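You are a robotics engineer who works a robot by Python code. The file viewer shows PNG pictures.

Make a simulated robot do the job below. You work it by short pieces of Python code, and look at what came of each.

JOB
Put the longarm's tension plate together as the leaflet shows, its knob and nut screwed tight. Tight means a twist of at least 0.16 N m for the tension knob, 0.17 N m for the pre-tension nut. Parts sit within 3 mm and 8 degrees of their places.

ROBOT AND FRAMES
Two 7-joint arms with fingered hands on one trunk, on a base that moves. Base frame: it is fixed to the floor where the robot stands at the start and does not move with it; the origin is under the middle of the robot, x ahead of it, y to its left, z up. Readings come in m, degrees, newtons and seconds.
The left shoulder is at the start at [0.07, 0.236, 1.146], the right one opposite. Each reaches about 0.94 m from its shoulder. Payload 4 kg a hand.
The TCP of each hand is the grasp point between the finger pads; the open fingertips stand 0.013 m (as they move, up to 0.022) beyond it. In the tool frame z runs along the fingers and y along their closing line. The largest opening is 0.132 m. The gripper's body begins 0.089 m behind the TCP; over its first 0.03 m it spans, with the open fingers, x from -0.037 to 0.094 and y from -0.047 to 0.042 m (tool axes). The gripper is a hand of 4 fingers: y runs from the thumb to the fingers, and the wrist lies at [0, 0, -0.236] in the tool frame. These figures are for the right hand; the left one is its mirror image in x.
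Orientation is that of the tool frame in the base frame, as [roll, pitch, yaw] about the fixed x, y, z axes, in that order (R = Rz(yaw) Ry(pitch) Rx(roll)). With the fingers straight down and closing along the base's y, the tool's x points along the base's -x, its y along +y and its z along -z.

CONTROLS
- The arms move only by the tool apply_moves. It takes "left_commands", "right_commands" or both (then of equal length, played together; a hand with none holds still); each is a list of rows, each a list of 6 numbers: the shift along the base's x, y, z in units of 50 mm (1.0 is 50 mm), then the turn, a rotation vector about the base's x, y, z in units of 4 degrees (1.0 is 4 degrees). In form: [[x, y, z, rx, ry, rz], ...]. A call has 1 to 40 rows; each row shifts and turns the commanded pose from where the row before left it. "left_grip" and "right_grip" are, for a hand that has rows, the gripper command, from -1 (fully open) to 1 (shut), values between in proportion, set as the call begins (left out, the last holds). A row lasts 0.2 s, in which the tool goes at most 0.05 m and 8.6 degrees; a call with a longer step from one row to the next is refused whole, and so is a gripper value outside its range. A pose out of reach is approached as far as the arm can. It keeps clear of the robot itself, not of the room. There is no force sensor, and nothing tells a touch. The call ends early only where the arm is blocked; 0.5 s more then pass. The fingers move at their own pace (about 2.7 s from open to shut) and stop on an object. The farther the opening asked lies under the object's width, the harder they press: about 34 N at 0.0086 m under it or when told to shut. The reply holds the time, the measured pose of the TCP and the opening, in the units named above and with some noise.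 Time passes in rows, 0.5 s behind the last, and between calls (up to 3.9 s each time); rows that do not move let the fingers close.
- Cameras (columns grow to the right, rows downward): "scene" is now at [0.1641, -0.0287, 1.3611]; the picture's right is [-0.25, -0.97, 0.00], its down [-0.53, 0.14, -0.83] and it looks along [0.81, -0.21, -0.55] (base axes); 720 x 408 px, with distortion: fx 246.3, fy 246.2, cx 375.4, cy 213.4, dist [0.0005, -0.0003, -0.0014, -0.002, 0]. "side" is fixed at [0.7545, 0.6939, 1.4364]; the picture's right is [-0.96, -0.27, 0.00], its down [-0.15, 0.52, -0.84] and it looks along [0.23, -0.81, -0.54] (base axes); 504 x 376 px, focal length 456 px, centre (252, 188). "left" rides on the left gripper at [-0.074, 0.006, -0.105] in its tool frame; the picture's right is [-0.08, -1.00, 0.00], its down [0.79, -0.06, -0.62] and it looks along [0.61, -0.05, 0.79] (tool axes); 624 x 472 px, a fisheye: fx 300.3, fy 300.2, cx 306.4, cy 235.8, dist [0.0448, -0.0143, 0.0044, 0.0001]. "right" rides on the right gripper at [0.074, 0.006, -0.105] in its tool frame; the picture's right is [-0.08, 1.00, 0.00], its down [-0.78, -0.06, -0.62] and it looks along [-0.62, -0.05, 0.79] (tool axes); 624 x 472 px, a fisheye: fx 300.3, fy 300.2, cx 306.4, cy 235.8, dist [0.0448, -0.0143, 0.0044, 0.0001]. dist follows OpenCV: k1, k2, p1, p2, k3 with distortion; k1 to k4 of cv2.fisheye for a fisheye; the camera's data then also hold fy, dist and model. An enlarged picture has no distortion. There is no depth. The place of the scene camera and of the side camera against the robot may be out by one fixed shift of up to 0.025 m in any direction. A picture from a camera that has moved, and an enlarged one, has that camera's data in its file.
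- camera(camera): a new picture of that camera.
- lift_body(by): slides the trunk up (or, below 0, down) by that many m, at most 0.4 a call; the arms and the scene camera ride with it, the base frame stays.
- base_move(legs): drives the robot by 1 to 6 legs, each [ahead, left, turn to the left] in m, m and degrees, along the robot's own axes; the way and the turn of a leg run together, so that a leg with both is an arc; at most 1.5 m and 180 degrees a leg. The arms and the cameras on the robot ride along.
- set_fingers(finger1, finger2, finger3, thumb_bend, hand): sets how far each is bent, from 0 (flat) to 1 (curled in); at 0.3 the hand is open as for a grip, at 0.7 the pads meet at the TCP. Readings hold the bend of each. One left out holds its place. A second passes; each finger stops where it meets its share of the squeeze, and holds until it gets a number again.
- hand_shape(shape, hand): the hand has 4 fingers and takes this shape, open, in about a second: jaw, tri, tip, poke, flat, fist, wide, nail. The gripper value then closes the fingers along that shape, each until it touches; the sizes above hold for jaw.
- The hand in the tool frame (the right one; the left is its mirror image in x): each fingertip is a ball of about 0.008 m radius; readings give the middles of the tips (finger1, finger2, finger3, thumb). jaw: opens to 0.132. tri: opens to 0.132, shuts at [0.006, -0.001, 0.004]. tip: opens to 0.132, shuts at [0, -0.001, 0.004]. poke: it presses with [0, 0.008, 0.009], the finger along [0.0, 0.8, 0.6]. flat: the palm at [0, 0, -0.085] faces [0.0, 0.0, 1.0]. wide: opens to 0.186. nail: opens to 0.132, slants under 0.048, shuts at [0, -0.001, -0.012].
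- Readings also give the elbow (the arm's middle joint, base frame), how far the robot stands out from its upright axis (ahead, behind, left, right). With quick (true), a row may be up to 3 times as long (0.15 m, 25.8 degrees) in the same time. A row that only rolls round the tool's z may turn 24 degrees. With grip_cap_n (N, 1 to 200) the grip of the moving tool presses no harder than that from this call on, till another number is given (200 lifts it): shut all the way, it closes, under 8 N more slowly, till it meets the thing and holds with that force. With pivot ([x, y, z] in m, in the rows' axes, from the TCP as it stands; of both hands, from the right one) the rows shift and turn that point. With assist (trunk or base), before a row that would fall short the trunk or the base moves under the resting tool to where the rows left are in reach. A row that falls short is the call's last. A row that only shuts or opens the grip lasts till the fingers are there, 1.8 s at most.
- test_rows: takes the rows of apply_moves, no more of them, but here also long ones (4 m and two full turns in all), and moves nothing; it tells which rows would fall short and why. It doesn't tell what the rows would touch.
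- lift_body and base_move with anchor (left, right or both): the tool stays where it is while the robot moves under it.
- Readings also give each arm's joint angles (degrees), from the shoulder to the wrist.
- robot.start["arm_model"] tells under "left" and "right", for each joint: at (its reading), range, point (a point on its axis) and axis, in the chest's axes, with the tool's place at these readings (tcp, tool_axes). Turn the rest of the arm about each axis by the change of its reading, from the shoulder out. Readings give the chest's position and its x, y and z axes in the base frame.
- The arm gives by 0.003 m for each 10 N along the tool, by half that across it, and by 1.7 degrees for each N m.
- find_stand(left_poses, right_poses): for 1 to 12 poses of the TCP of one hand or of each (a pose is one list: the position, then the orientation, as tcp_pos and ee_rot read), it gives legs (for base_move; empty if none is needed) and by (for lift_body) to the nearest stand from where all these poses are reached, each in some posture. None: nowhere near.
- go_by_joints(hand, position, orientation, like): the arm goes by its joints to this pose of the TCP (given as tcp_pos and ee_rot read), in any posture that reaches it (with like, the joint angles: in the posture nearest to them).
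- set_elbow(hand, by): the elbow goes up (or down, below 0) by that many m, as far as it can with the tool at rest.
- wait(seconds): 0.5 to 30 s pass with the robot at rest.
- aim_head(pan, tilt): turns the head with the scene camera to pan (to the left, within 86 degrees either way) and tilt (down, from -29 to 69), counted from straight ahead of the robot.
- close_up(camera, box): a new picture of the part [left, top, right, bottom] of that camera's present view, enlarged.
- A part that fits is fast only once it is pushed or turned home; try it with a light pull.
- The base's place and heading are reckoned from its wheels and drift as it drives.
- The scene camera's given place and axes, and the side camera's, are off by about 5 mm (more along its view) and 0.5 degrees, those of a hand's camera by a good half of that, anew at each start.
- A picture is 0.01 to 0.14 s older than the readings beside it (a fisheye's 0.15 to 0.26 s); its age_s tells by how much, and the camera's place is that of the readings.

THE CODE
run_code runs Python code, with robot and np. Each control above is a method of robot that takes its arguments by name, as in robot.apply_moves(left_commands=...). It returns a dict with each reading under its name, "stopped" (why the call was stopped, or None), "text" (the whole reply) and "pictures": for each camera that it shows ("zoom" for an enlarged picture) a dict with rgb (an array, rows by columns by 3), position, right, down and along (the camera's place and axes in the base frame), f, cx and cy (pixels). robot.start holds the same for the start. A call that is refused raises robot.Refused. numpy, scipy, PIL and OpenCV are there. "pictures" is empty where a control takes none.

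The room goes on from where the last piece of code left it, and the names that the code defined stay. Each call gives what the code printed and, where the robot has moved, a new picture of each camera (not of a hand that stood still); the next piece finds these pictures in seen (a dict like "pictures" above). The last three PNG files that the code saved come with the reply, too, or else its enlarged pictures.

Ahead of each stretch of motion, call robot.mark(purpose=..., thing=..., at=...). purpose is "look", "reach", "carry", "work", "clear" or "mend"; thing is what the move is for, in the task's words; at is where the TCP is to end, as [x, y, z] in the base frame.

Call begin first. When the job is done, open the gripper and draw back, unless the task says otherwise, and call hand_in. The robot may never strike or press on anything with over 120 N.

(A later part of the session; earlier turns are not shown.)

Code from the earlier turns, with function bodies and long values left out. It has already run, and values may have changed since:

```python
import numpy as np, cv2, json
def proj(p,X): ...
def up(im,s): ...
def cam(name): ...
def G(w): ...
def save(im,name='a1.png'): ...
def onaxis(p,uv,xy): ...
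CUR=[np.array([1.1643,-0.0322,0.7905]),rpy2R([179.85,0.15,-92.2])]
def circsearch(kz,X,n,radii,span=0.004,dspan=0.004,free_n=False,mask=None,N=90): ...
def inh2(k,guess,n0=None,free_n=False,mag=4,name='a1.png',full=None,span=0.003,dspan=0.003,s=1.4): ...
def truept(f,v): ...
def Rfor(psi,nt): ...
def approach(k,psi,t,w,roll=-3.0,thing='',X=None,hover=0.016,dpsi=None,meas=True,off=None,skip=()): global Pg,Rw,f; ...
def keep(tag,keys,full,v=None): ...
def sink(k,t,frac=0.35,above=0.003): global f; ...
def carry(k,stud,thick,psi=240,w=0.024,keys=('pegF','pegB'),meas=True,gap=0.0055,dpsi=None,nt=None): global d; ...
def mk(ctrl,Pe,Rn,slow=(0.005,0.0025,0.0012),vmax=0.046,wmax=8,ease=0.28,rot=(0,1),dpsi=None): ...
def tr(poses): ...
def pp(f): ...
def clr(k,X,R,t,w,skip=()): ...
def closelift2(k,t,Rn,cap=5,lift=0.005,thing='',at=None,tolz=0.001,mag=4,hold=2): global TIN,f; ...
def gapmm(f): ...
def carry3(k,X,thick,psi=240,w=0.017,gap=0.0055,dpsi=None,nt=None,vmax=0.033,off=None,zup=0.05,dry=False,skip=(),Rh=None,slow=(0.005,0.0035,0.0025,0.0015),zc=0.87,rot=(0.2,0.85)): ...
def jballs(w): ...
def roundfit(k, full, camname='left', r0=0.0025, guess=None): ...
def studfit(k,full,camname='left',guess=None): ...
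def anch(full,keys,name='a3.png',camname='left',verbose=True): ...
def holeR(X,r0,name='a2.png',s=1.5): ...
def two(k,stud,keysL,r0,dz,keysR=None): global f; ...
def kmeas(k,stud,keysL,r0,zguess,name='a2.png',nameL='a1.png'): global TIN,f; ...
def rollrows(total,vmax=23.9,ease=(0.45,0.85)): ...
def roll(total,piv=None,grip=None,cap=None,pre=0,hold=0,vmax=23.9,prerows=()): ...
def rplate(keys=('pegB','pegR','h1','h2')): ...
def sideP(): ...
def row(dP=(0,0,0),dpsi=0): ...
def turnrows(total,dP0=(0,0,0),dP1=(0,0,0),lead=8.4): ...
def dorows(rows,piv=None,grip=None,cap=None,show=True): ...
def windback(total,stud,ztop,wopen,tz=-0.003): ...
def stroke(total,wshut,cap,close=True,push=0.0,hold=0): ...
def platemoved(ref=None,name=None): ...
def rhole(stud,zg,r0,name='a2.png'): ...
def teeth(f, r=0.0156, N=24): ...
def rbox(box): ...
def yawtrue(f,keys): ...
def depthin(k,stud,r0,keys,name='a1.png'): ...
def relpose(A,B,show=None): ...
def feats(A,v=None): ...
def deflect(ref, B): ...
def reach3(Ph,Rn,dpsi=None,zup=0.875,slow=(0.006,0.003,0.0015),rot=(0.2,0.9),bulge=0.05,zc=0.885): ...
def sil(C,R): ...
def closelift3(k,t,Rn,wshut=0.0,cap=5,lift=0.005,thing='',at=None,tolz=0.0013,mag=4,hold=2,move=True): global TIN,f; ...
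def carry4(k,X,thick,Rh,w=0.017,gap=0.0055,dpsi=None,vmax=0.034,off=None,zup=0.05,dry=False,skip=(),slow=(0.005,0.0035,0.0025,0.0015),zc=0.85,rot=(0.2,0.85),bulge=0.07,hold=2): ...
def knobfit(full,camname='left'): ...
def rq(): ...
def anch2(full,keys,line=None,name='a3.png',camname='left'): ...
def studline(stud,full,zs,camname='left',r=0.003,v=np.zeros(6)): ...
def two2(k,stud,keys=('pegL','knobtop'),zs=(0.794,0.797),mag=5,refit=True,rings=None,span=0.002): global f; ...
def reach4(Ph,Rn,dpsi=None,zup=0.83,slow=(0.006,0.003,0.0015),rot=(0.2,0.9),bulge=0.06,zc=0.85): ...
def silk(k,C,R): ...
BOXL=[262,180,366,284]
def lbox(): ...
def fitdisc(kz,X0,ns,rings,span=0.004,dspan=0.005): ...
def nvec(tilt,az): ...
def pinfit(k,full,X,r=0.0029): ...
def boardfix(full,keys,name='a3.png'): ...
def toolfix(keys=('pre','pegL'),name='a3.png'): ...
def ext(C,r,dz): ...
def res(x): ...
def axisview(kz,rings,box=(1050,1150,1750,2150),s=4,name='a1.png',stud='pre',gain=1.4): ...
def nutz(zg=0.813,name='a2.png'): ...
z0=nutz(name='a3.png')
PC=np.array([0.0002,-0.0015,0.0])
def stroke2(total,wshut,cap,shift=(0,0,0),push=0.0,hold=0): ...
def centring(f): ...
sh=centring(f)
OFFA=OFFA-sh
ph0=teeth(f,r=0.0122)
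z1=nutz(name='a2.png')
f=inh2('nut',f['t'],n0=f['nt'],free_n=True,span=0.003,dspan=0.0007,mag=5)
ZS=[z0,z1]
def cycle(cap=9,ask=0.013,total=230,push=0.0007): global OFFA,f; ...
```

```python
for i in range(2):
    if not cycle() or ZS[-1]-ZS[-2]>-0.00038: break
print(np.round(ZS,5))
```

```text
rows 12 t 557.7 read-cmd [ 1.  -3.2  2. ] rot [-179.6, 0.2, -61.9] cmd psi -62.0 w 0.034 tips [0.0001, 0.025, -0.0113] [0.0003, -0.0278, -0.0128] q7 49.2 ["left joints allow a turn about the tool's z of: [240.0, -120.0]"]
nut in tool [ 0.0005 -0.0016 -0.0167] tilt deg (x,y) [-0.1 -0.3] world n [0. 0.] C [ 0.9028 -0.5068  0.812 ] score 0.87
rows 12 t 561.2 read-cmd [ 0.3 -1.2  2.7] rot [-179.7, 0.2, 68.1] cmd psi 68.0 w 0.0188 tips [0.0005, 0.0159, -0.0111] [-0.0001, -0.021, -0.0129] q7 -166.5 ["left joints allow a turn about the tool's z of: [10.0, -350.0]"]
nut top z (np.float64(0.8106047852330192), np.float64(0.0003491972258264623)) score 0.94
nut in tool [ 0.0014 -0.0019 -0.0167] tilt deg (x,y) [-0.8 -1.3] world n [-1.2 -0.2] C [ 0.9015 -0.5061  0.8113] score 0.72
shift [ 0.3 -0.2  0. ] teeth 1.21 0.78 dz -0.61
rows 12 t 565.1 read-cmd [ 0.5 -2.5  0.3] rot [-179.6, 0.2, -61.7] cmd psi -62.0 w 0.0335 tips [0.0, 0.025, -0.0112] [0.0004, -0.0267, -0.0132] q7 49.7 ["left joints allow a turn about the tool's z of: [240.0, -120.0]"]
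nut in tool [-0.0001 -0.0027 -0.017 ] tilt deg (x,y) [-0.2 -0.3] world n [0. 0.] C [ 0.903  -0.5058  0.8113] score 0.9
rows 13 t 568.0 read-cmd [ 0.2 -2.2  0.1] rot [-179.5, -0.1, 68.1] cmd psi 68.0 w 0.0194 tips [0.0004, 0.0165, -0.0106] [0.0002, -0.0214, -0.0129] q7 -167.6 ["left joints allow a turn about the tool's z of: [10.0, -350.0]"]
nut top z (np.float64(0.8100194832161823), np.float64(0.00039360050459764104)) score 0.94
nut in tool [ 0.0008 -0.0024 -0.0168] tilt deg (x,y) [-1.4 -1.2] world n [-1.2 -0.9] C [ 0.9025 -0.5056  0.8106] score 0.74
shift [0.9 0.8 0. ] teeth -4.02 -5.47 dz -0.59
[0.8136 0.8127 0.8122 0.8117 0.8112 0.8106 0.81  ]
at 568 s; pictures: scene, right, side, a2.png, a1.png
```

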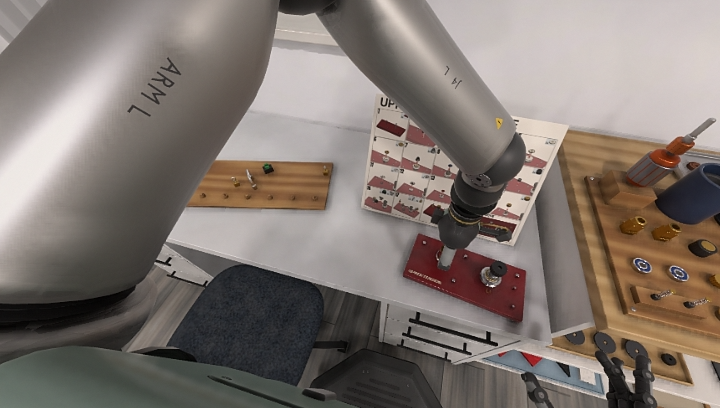

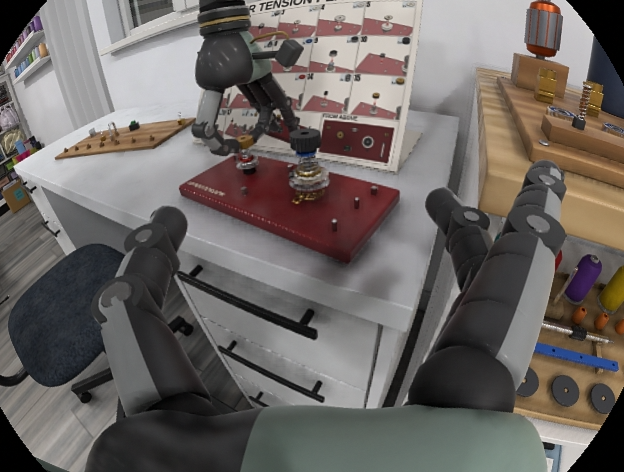

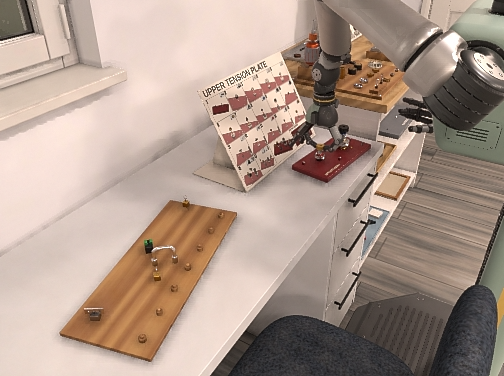

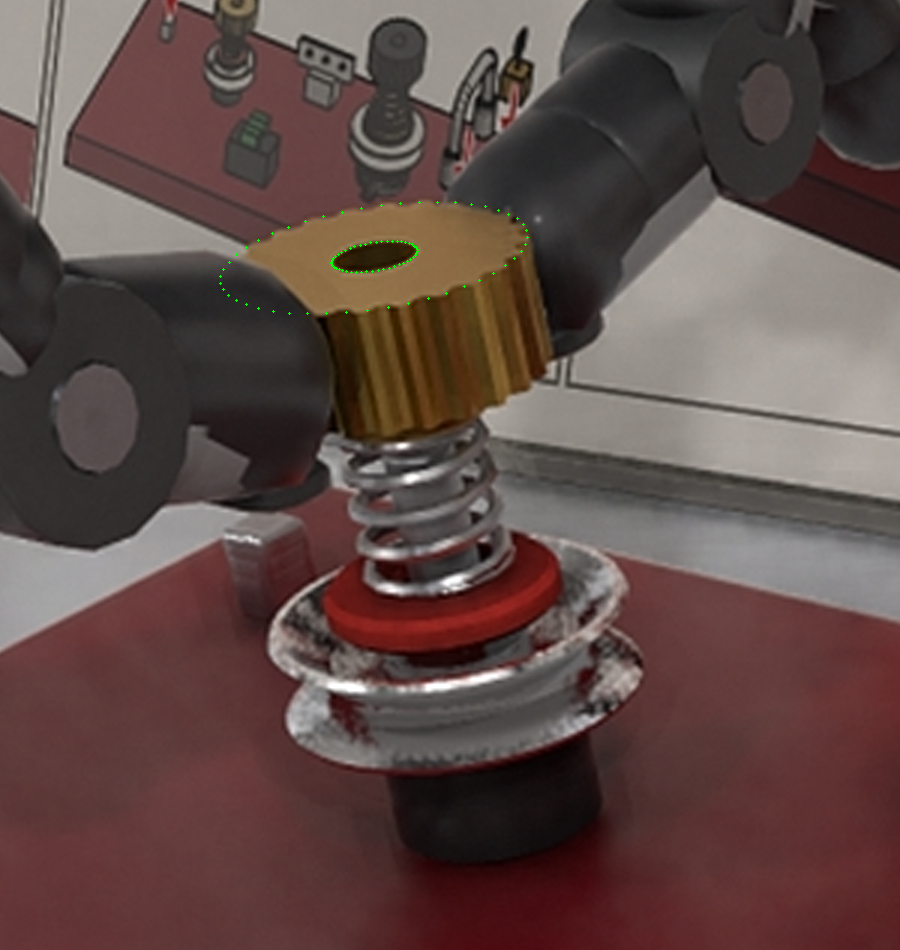

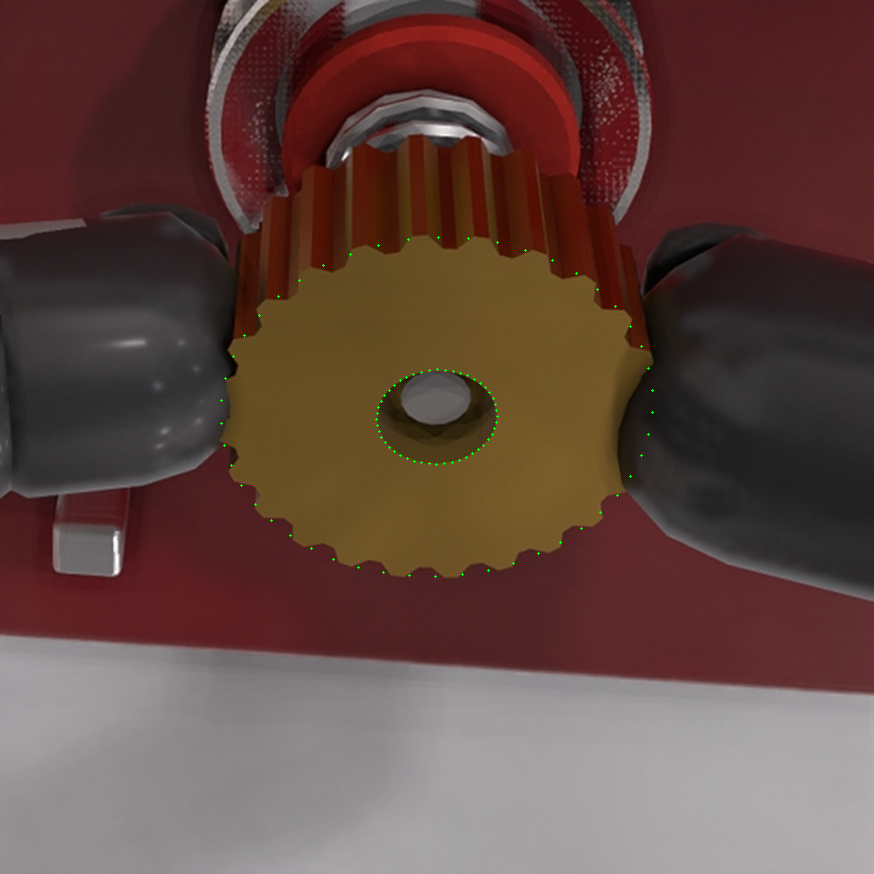

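```python
def studdepth(f):
    kz=f['kz']; fs=circsearch(kz,f['C']-[0,0,0.001],np.array([0,0,1.]),[(0.002,0,1)],span=0.0012,dspan=0.0001)
    zz=onaxis(kz,proj(kz,fs['C']),f['C']); return round((f['C'][2]-zz[0])*1e3,2),round(fs['score'],2)
print(studdepth(f))
cycle(); print(np.round(ZS,5),studdepth(f))
```

```text
(np.float64(1.76), np.float64(0.71))
rows 12 t 571.9 read-cmd [ 1.4 -2.5  1.4] rot [-179.8, 0.3, -61.9] cmd psi -62.0 w 0.0339 tips [0.0004, 0.0262, -0.0115] [-0.0002, -0.0273, -0.012] q7 49.4 ["left joints allow a turn about the tool's z of: [240.0, -120.0]"]
nut in tool [ 0.0004 -0.0013 -0.0164] tilt deg (x,y) [-0.3 -0.1] world n [0. 0.] C [ 0.9037 -0.5069  0.8102] score 0.89
rows 12 t 575.4 read-cmd [ 0.3 -2.   0.3] rot [-179.9, 0.0, 68.1] cmd psi 68.0 w 0.0189 tips [0.0006, 0.0163, -0.0111] [-0.0007, -0.021, -0.011] q7 -167.2 ["left joints allow a turn about the tool's z of: [10.0, -350.0]"]
no landmark match
nut top z (np.float64(0.8098930834881463), np.float64(0.0002042871069520756)) score 0.94
nut in tool [ 0.0025 -0.002  -0.0172] tilt deg (x,y) [-1.2 -0.9] world n [-1.1 -0.7] C [ 0.9027 -0.5058  0.8098] score 0.75
shift [-0.  -0.3  0. ] teeth 4.7 -5.34 dz -0.13
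[0.8136 0.8127 0.8122 0.8117 0.8112 0.8106 0.81   0.8099] (np.float64(1.55), np.float64(0.72))
at 575 s; pictures: scene, side, a2.png, a1.png
```

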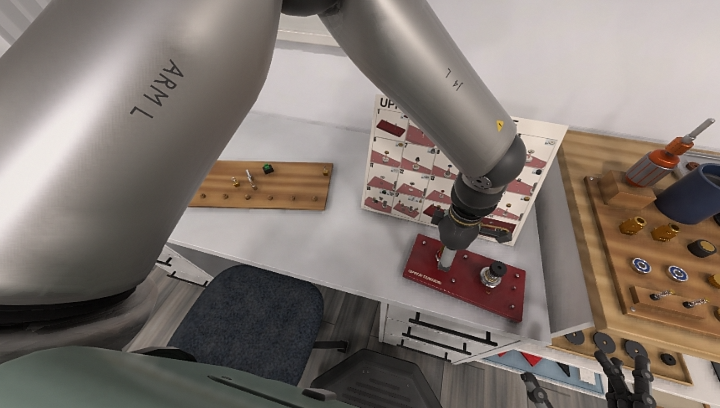

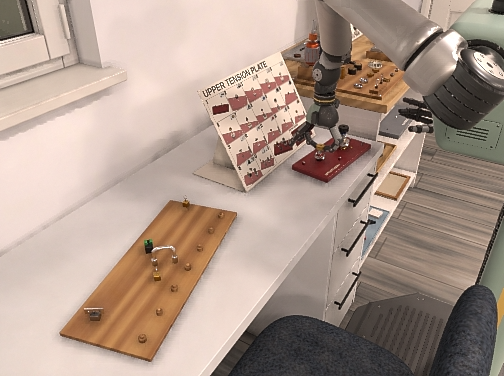

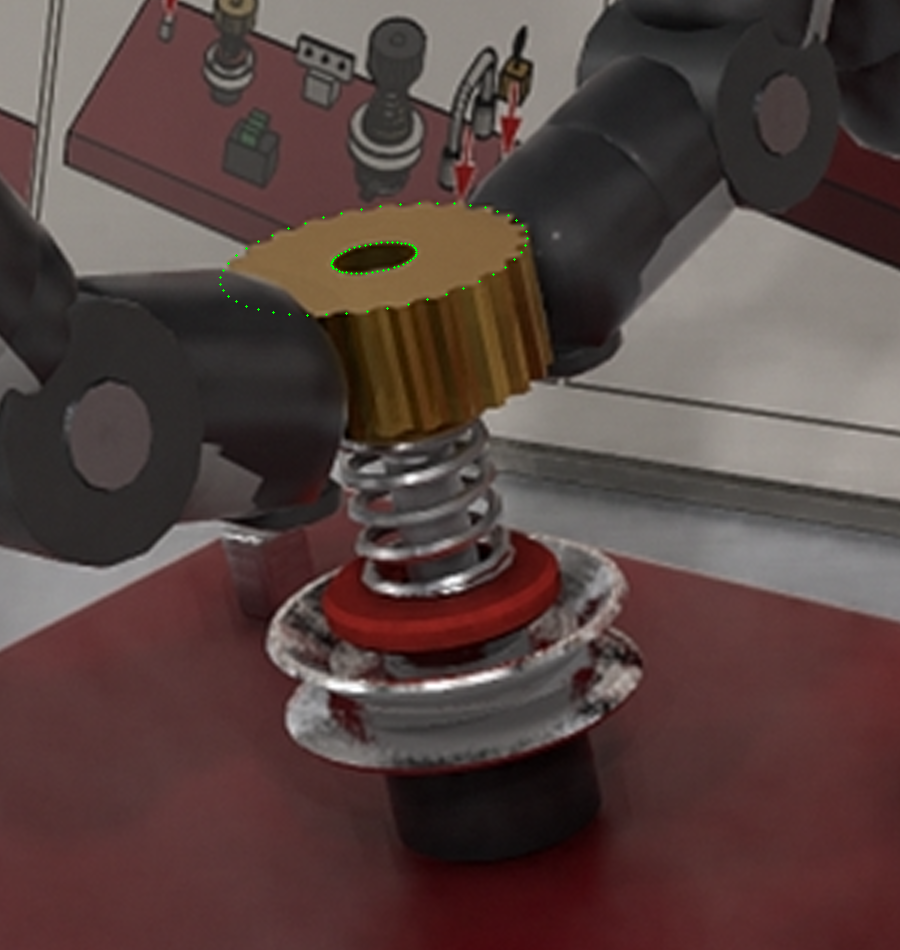

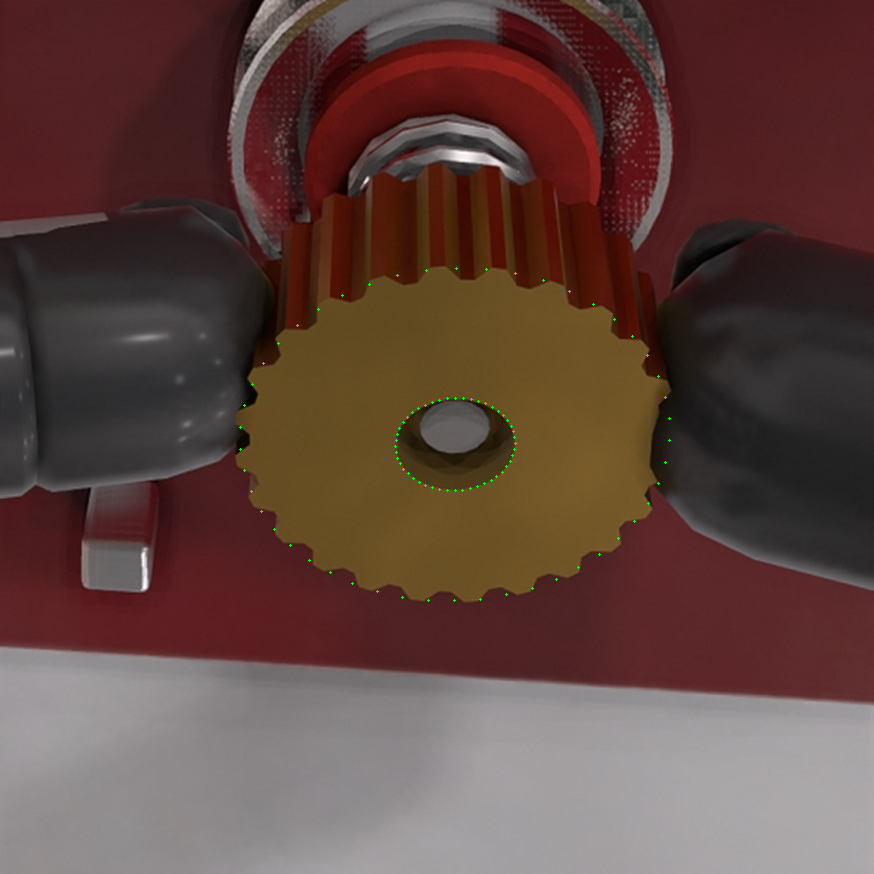

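```python
print(BOXL)
print(platemoved())
```

```text
[262, 180, 366, 284]
plate shift px (0.6 mm each) [(0, 0, 0.99), (0, 0, 0.99), (0, 0, 1.0)]
[(0, 0, 0.99), (0, 0, 0.99), (0, 0, 1.0)]
at 575 s; pictures: 2096_zoom.png
```

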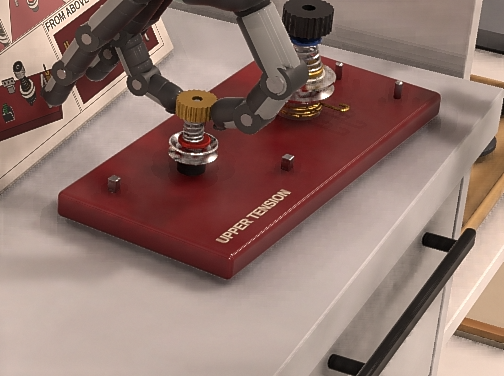

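```python
r=windback(186,'pre',0.8097,0.034,tz=-0.0168)
f=inh2('nut',[0.0002,-0.0015,-0.0168],span=0.003,dspan=0.0005,mag=5); print(teeth(f,r=0.0122),studdepth(f))
save(up(rq()['rgb'],1.5),'a2.png')
```

```text
rows 11 t 579.1 read-cmd [ 0.7 -3.2  1.2] rot [-179.9, 0.0, -105.7] cmd psi -106.0 w 0.0337 tips [-0.0004, 0.0254, -0.01] [0.0004, -0.0271, -0.0118] q7 5.5 ["left joints allow a turn about the tool's z of: [190.0, -170.0]"]
nut in tool [ 0.     -0.0008 -0.0172] tilt deg (x,y) [-0.  0.] world n [0. 0.] C [ 0.9024 -0.5071  0.8096] score 0.9
5.28 (np.float64(1.59), np.float64(0.8))
at 579 s; pictures: scene, left, side, a1.png, a2.png
```

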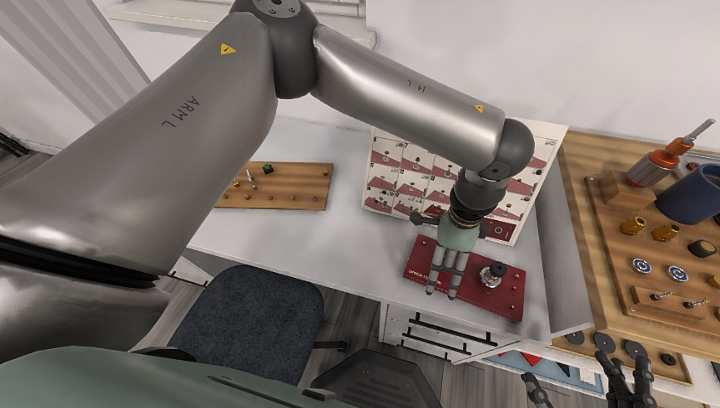

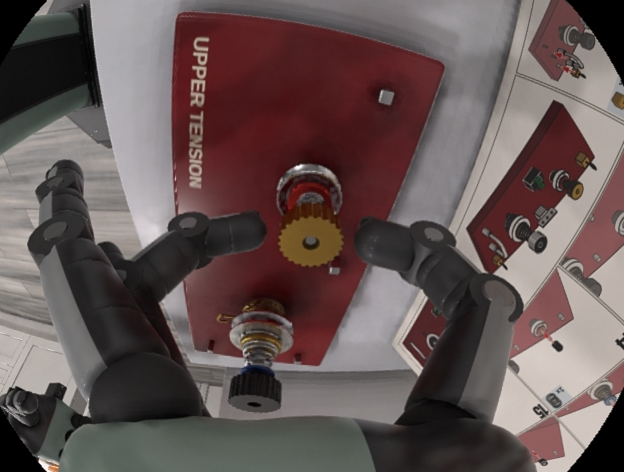

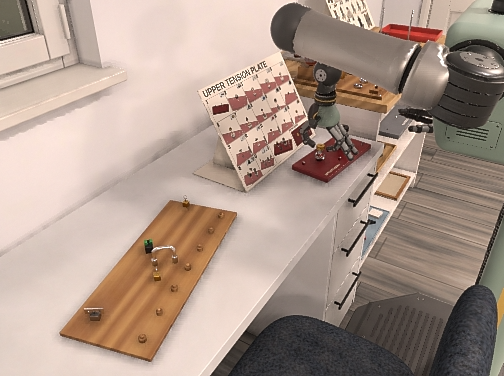

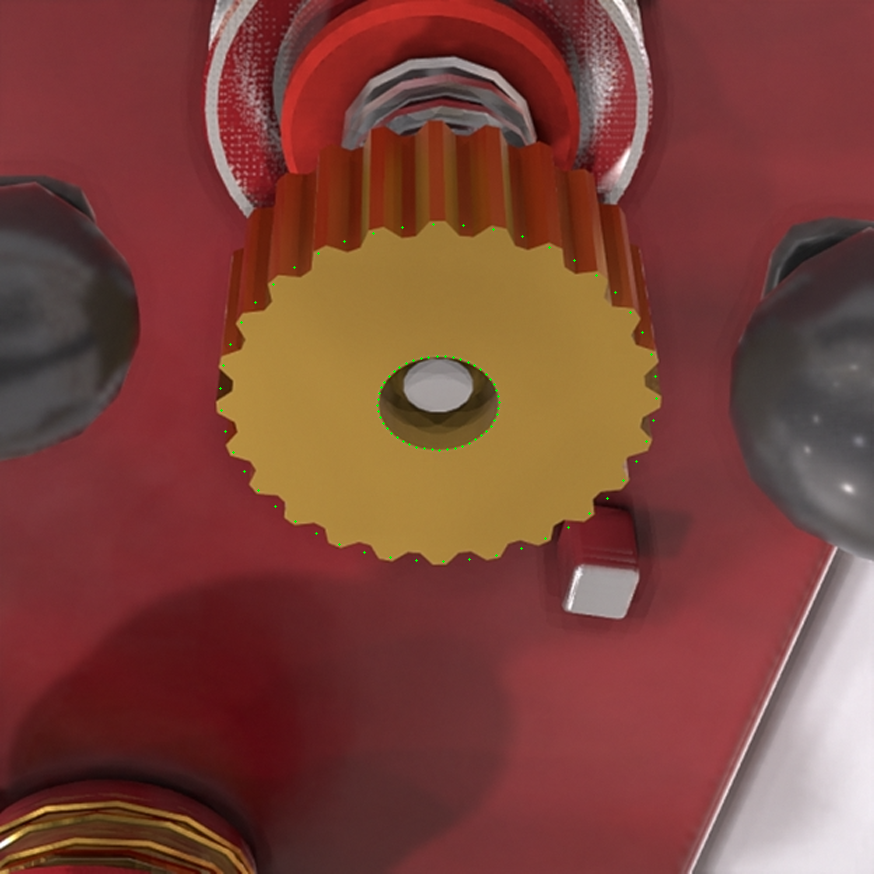

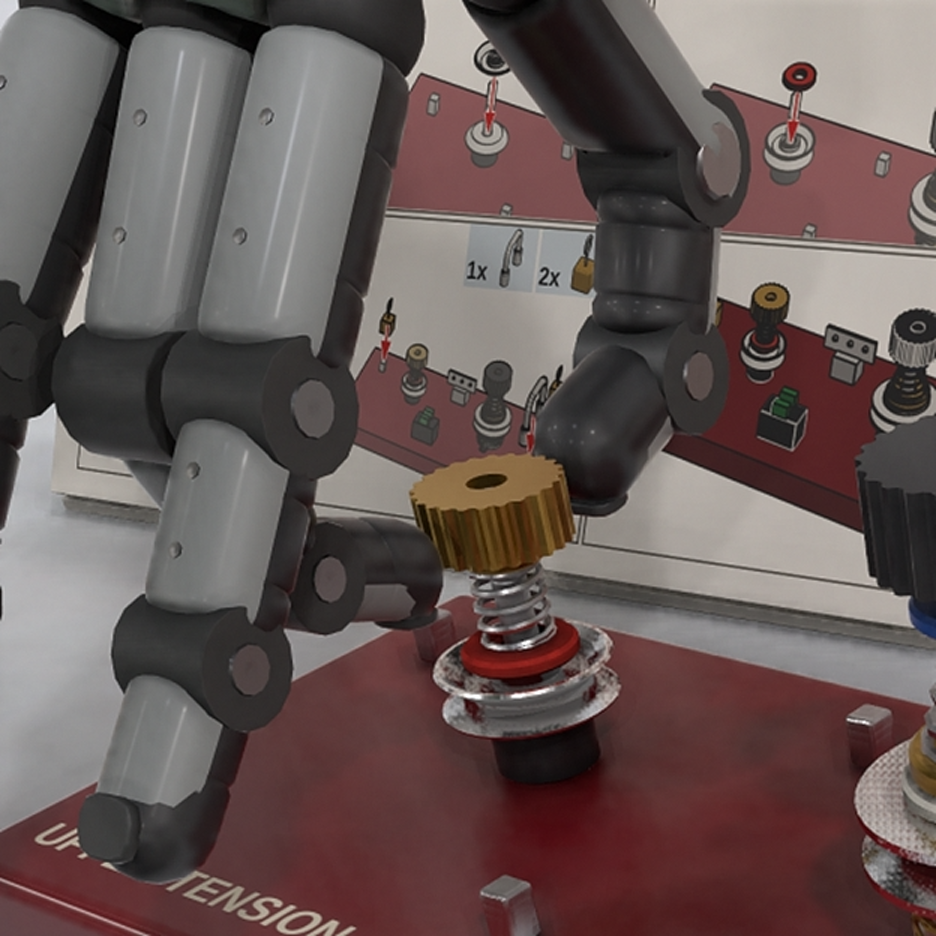

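```python
refO=feats(cam('left'))
r=dorows([row(),row(),row()],grip=G(0.005),cap=34); print(r['left_fingertips'])
A=cam('left'); deflect(refO,A); refC=feats(A)
f=inh2('nut',f['t'],span=0.003,dspan=0.0005,mag=5,full=A); print(teeth(f,r=0.0122))
save(up(rq()['rgb'],1.5),'a2.png')
```

```text
rows 3 t 580.8 read-cmd [-0.4 -4.7  1.3] rot [179.9, 0.0, -105.9] cmd psi -106.0 w 0.0161 tips [0.0002, 0.0152, -0.0121] [0.0004, -0.0192, -0.0135] q7 5.4 ["left joints allow a turn about the tool's z of: [190.0, -170.0]"]
[[-0.0231, 0.0866, 0.0001], [0.0002, 0.0152, -0.0121], [0.0231, 0.0879, -0.0002], [0.0004, -0.0192, -0.0135]]
inliers 217 433 TCP give mm (tool) [2.8  0.79 1.25] rot deg [-0.007  0.176  0.316] twist Nm 0.186
nut in tool [-0.0014 -0.0017 -0.0168] tilt deg (x,y) [0.1 0.1] world n [0. 0.] C [ 0.9019 -0.5079  0.808 ] score 0.87
4.89
at 581 s; pictures: scene, left, side, a1.png, a2.png
```

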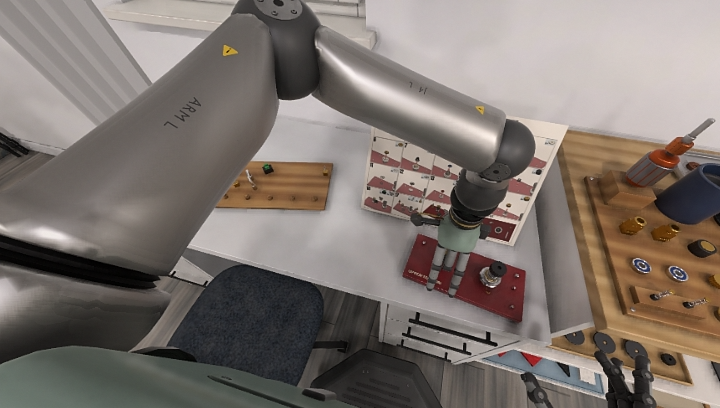

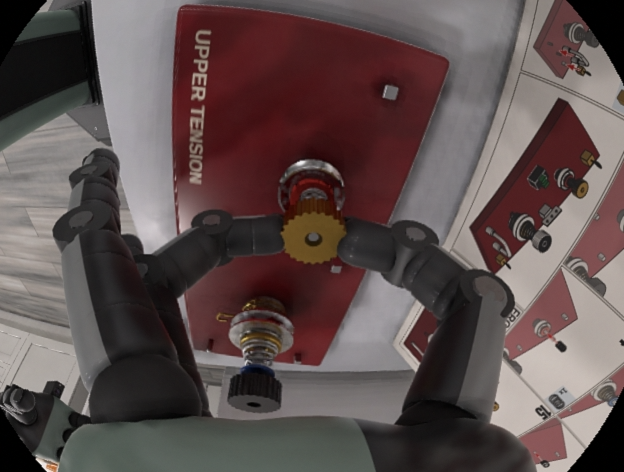

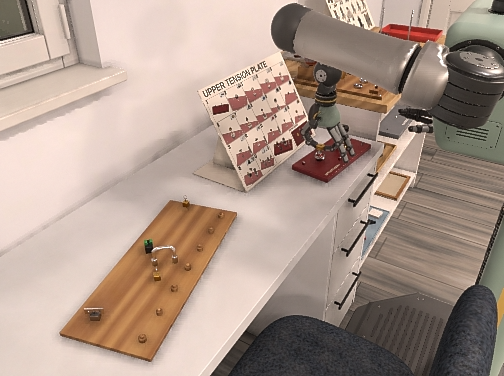

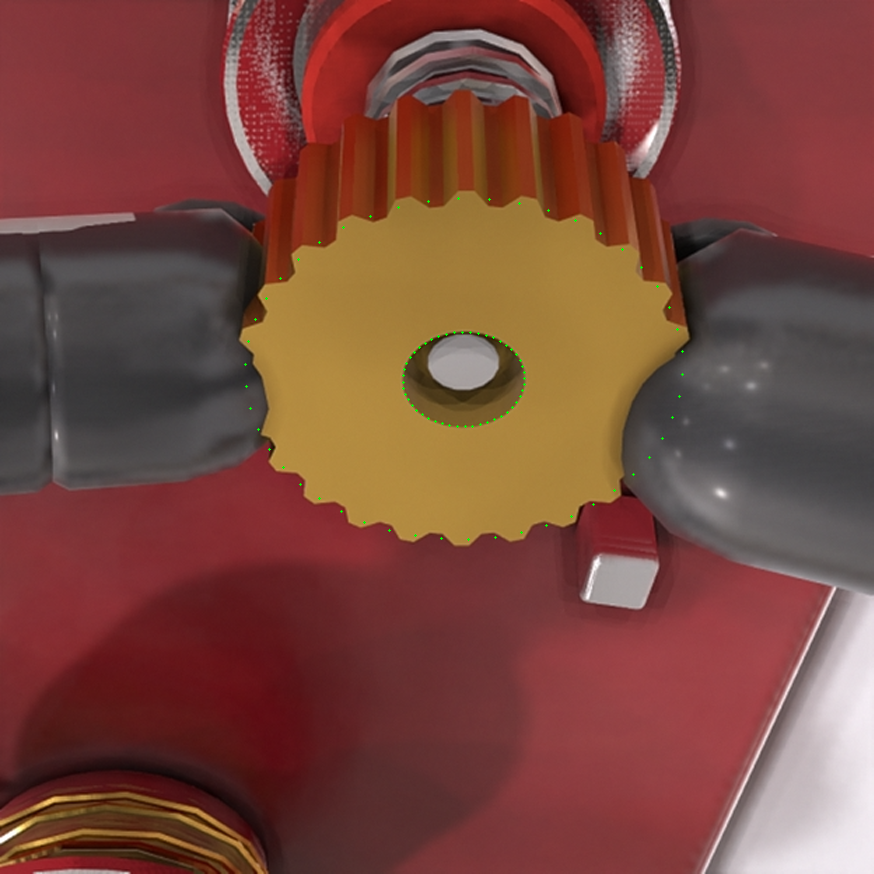

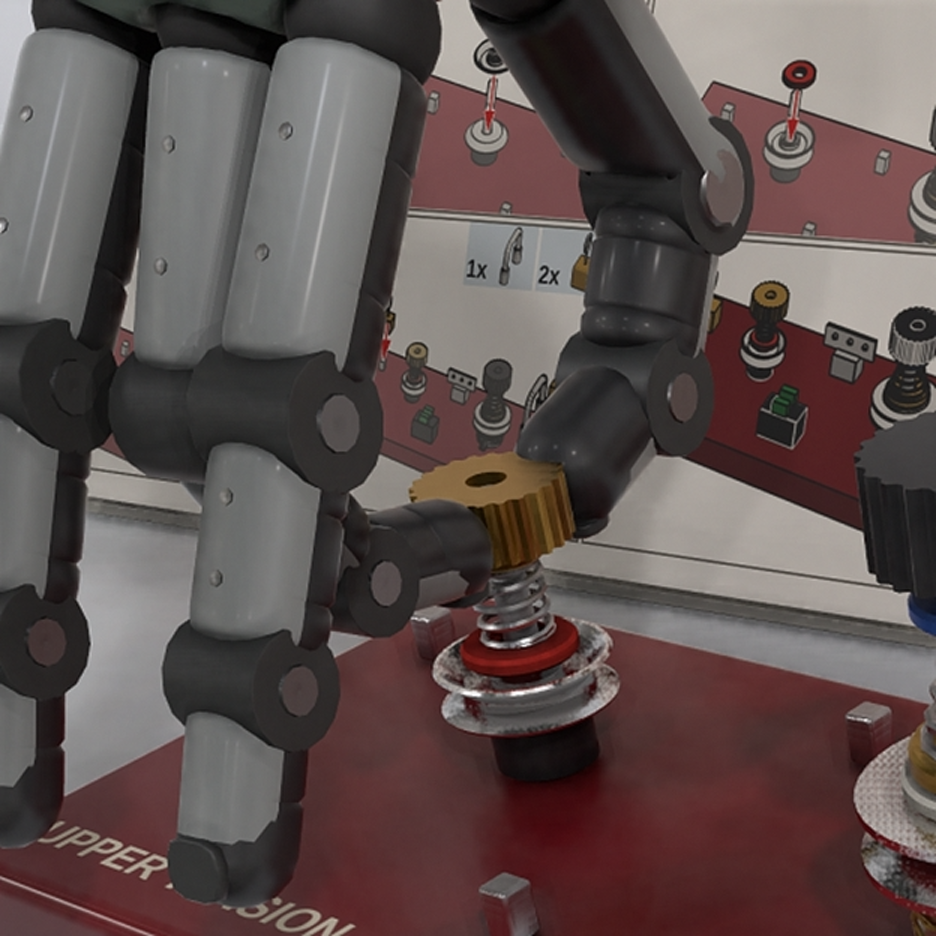

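```python
PCn=np.array([-0.0012,-0.0017,0])
r=dorows([row(dpsi=-2.25)]*4+[row()]*3,piv=CUR[1]@PCn); print(r['left_fingertips'])
A=cam('left'); deflect(refC,A)
f=inh2('nut',f['t'],span=0.003,dspan=0.0005,mag=5,full=A); print(teeth(f,r=0.0122))
platemoved()
save(up(rq()['rgb'],1.5),'a2.png')
```

```text
rows 7 t 582.4 read-cmd [-0.8 -5.   1.2] rot [-180.0, 0.1, -114.5] cmd psi -115.0 w 0.016 tips [0.0002, 0.0152, -0.0121] [0.0004, -0.0192, -0.0135] q7 -2.7 ["left joints allow a turn about the tool's z of: [190.0, -180.0]"]
[[-0.0232, 0.0779, 0.0044], [0.0002, 0.0152, -0.0121], [0.0225, 0.0772, 0.0041], [0.0004, -0.0192, -0.0135]]
inliers 174 338 TCP give mm (tool) [ 0.35 -0.3   0.04] rot deg [ 0.086 -0.132  0.398] twist Nm 0.234
nut in tool [-0.0019 -0.0018 -0.017 ] tilt deg (x,y) [-0. -0.] world n [0. 0.] C [ 0.9018 -0.5069  0.809 ] score 0.9
-6.85
plate shift px (0.6 mm each) [(0, 0, 1.0), (0, 0, 0.98), (0, 0, 1.0)]
at 582 s; pictures: scene, left, side, a1.png, a2.png
```

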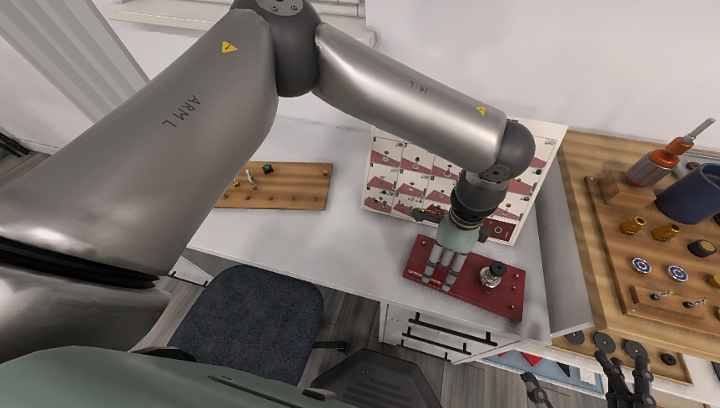

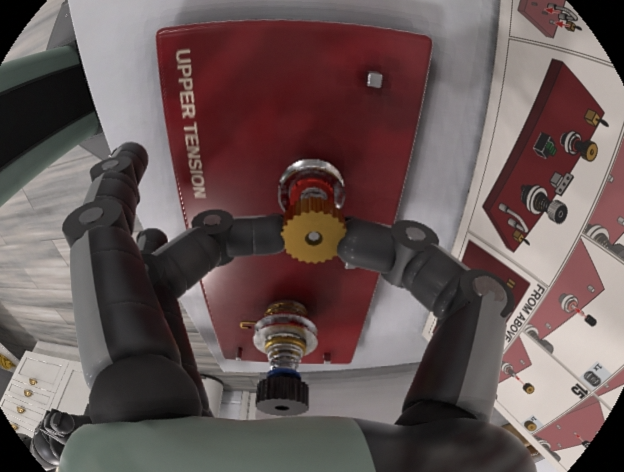

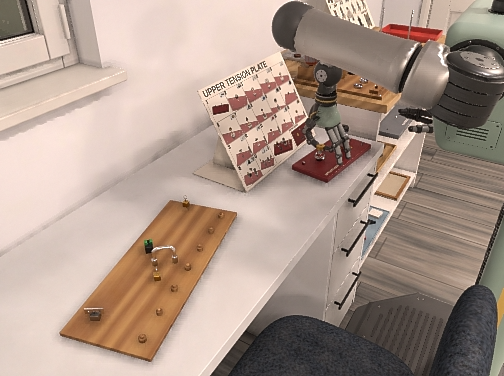

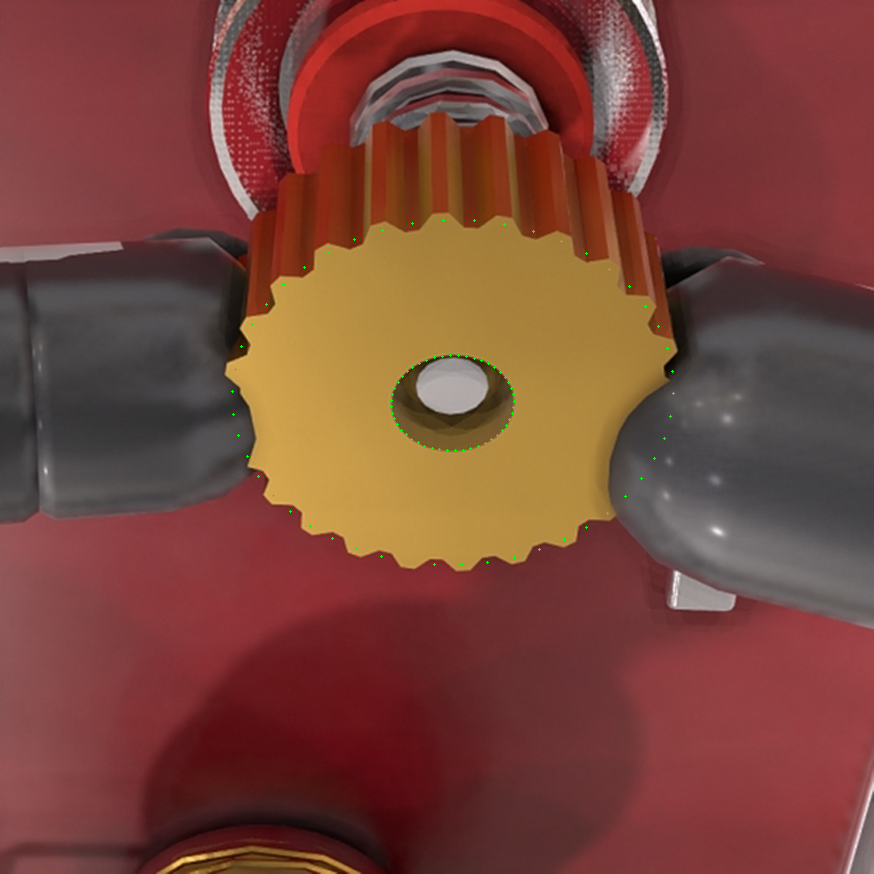

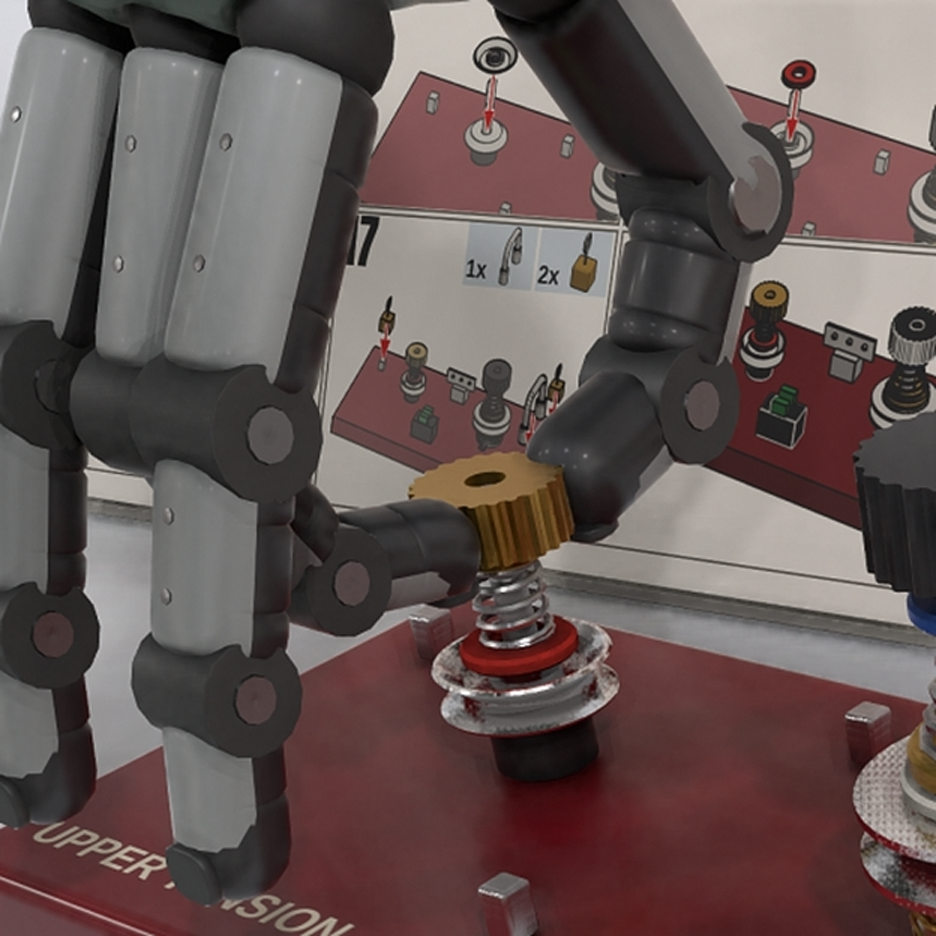

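```python
refD=feats(A)
PCn=np.array([-0.0010,-0.0017,0])
r=dorows([row(dpsi=-2.0)]*3+[row()]*2,piv=CUR[1]@PCn); print(r['left_fingertips'])
A=cam('left'); deflect(refC,A); deflect(refD,A)
f=inh2('nut',f['t'],span=0.003,dspan=0.0005,mag=5,full=A); print(teeth(f,r=0.0122))
platemoved()
save(up(rq()['rgb'],1.5),'a2.png')
```

```text
rows 5 t 583.5 read-cmd [-1.3 -5.2  0.7] rot [-180.0, 0.2, -120.8] cmd psi -121.0 w 0.0158 tips [0.0002, 0.0152, -0.0121] [0.0004, -0.0192, -0.0135] q7 -8.4 ["left joints allow a turn about the tool's z of: [180.0, -180.0]"]
[[-0.0232, 0.0779, 0.0044], [0.0002, 0.0152, -0.0121], [0.0225, 0.0772, 0.0041], [0.0004, -0.0192, -0.0135]]
inliers 141 271 TCP give mm (tool) [ 0.29 -0.51  0.11] rot deg [ 0.171 -0.266  0.289] twist Nm 0.17
inliers 201 400 TCP give mm (tool) [-0.02 -0.15  0.1 ] rot deg [ 0.103 -0.143 -0.11 ] twist Nm -0.065
nut in tool [-0.0019 -0.0019 -0.0169] tilt deg (x,y) [-0.2 -0.1] world n [0. 0.] C [ 0.9024 -0.5076  0.808 ] score 0.93
-6.27
plate shift px (0.6 mm each) [(0, 0, 0.99), (0, 0, 0.98), (0, 0, 1.0)]
at 584 s; pictures: scene, left, side, a1.png, a2.png
```

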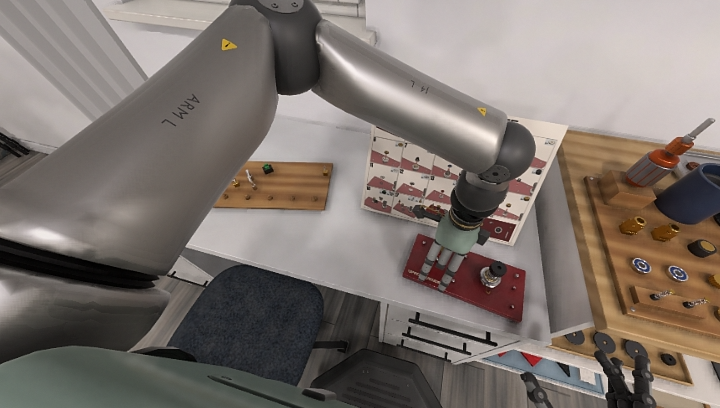

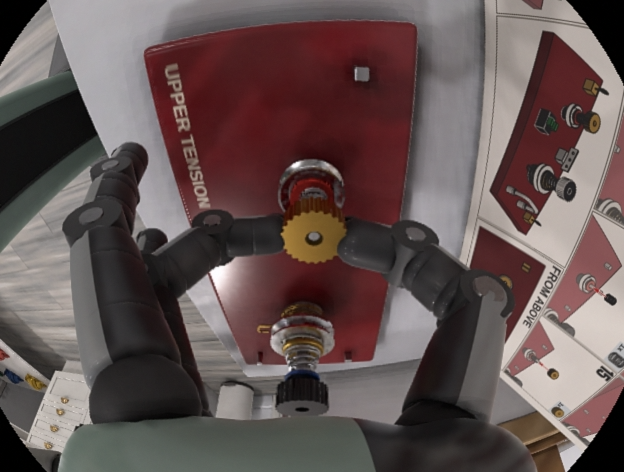

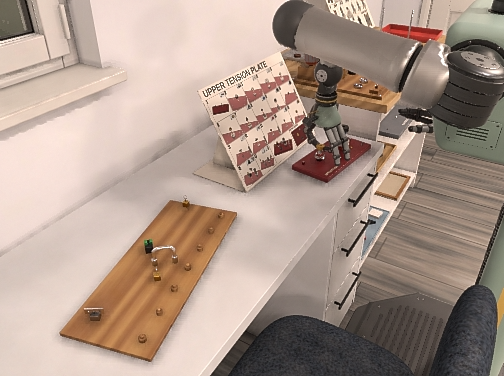

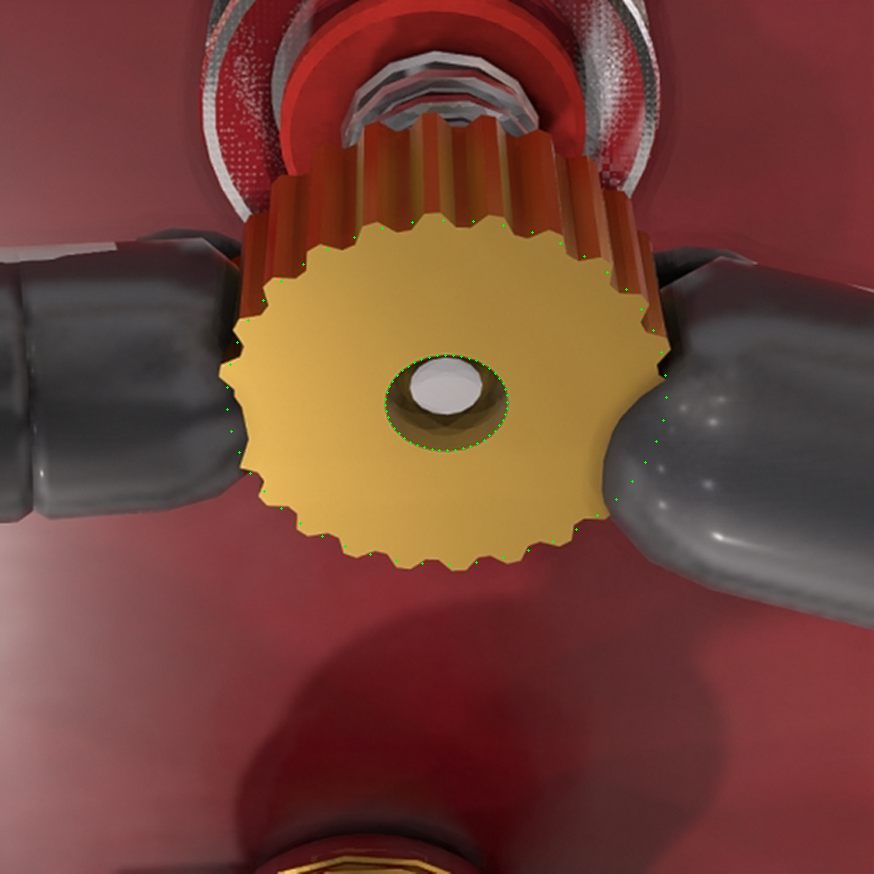

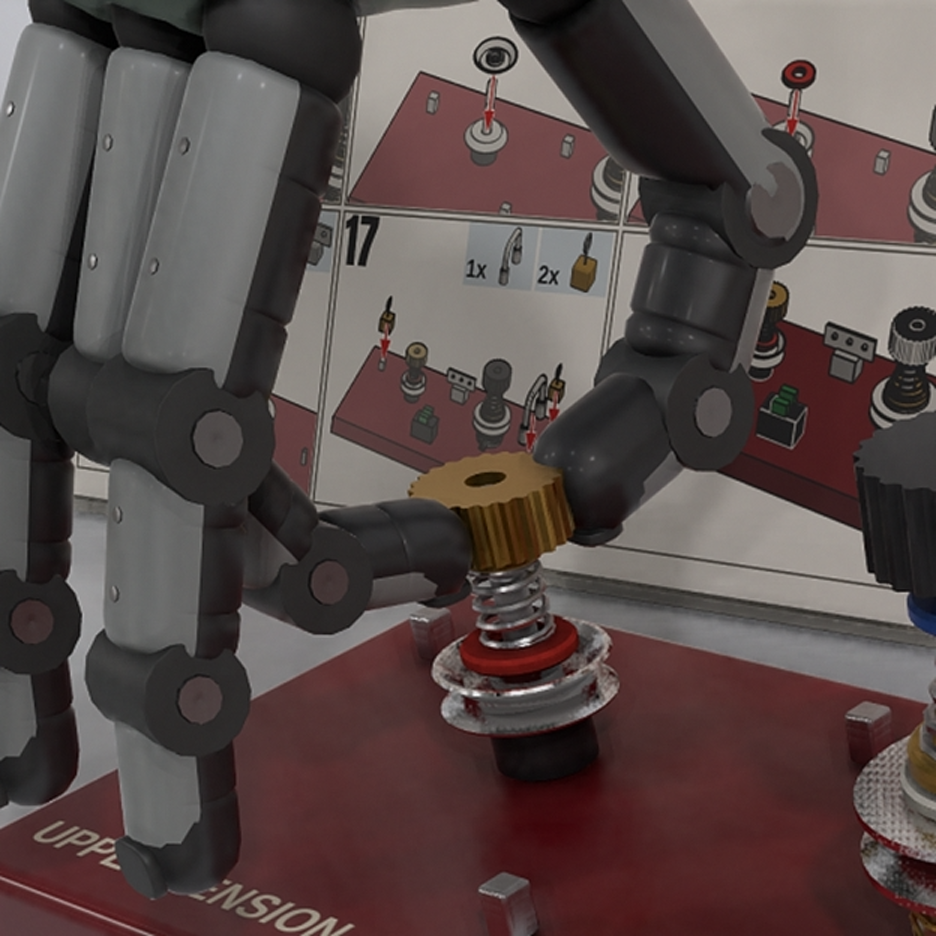

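```python
refD=feats(A)
PCn=np.array([-0.0008,-0.0017,0])
r=dorows([row(dpsi=-2.8)]*5+[row()]*2,piv=CUR[1]@PCn); print(r['left_fingertips'])
A=cam('left'); deflect(refD,A)
f=inh2('nut',f['t'],span=0.003,dspan=0.0005,mag=5,full=A); print(teeth(f,r=0.0122),studdepth(f))
platemoved()
save(up(rq()['rgb'],1.5),'a2.png')
```

```text
rows 7 t 585.0 read-cmd [-0.6 -3.3  1.8] rot [179.9, -0.1, -134.6] cmd psi -135.0 w 0.0154 tips [0.0002, 0.0152, -0.0121] [0.0004, -0.0192, -0.0135] q7 -22.0 ["left joints allow a turn about the tool's z of: [170.0, -200.0]"]
[[-0.0232, 0.0779, 0.0044], [0.0002, 0.0152, -0.0121], [0.0225, 0.0772, 0.0041], [0.0004, -0.0192, -0.0135]]
inliers 152 295 TCP give mm (tool) [-2.7  -0.32 -0.37] rot deg [0.019 0.293 0.113] twist Nm 0.067
nut in tool [-0.0002 -0.0016 -0.0175] tilt deg (x,y) [0.1 0.2] world n [0. 0.] C [ 0.9018 -0.5073  0.8097] score 1.0
4.0 (np.float64(1.53), np.float64(0.89))
plate shift px (0.6 mm each) [(0, 0, 0.99), (0, 0, 0.97), (0, 0, 1.0)]
at 585 s; pictures: scene, left, side, a1.png, a2.png
```

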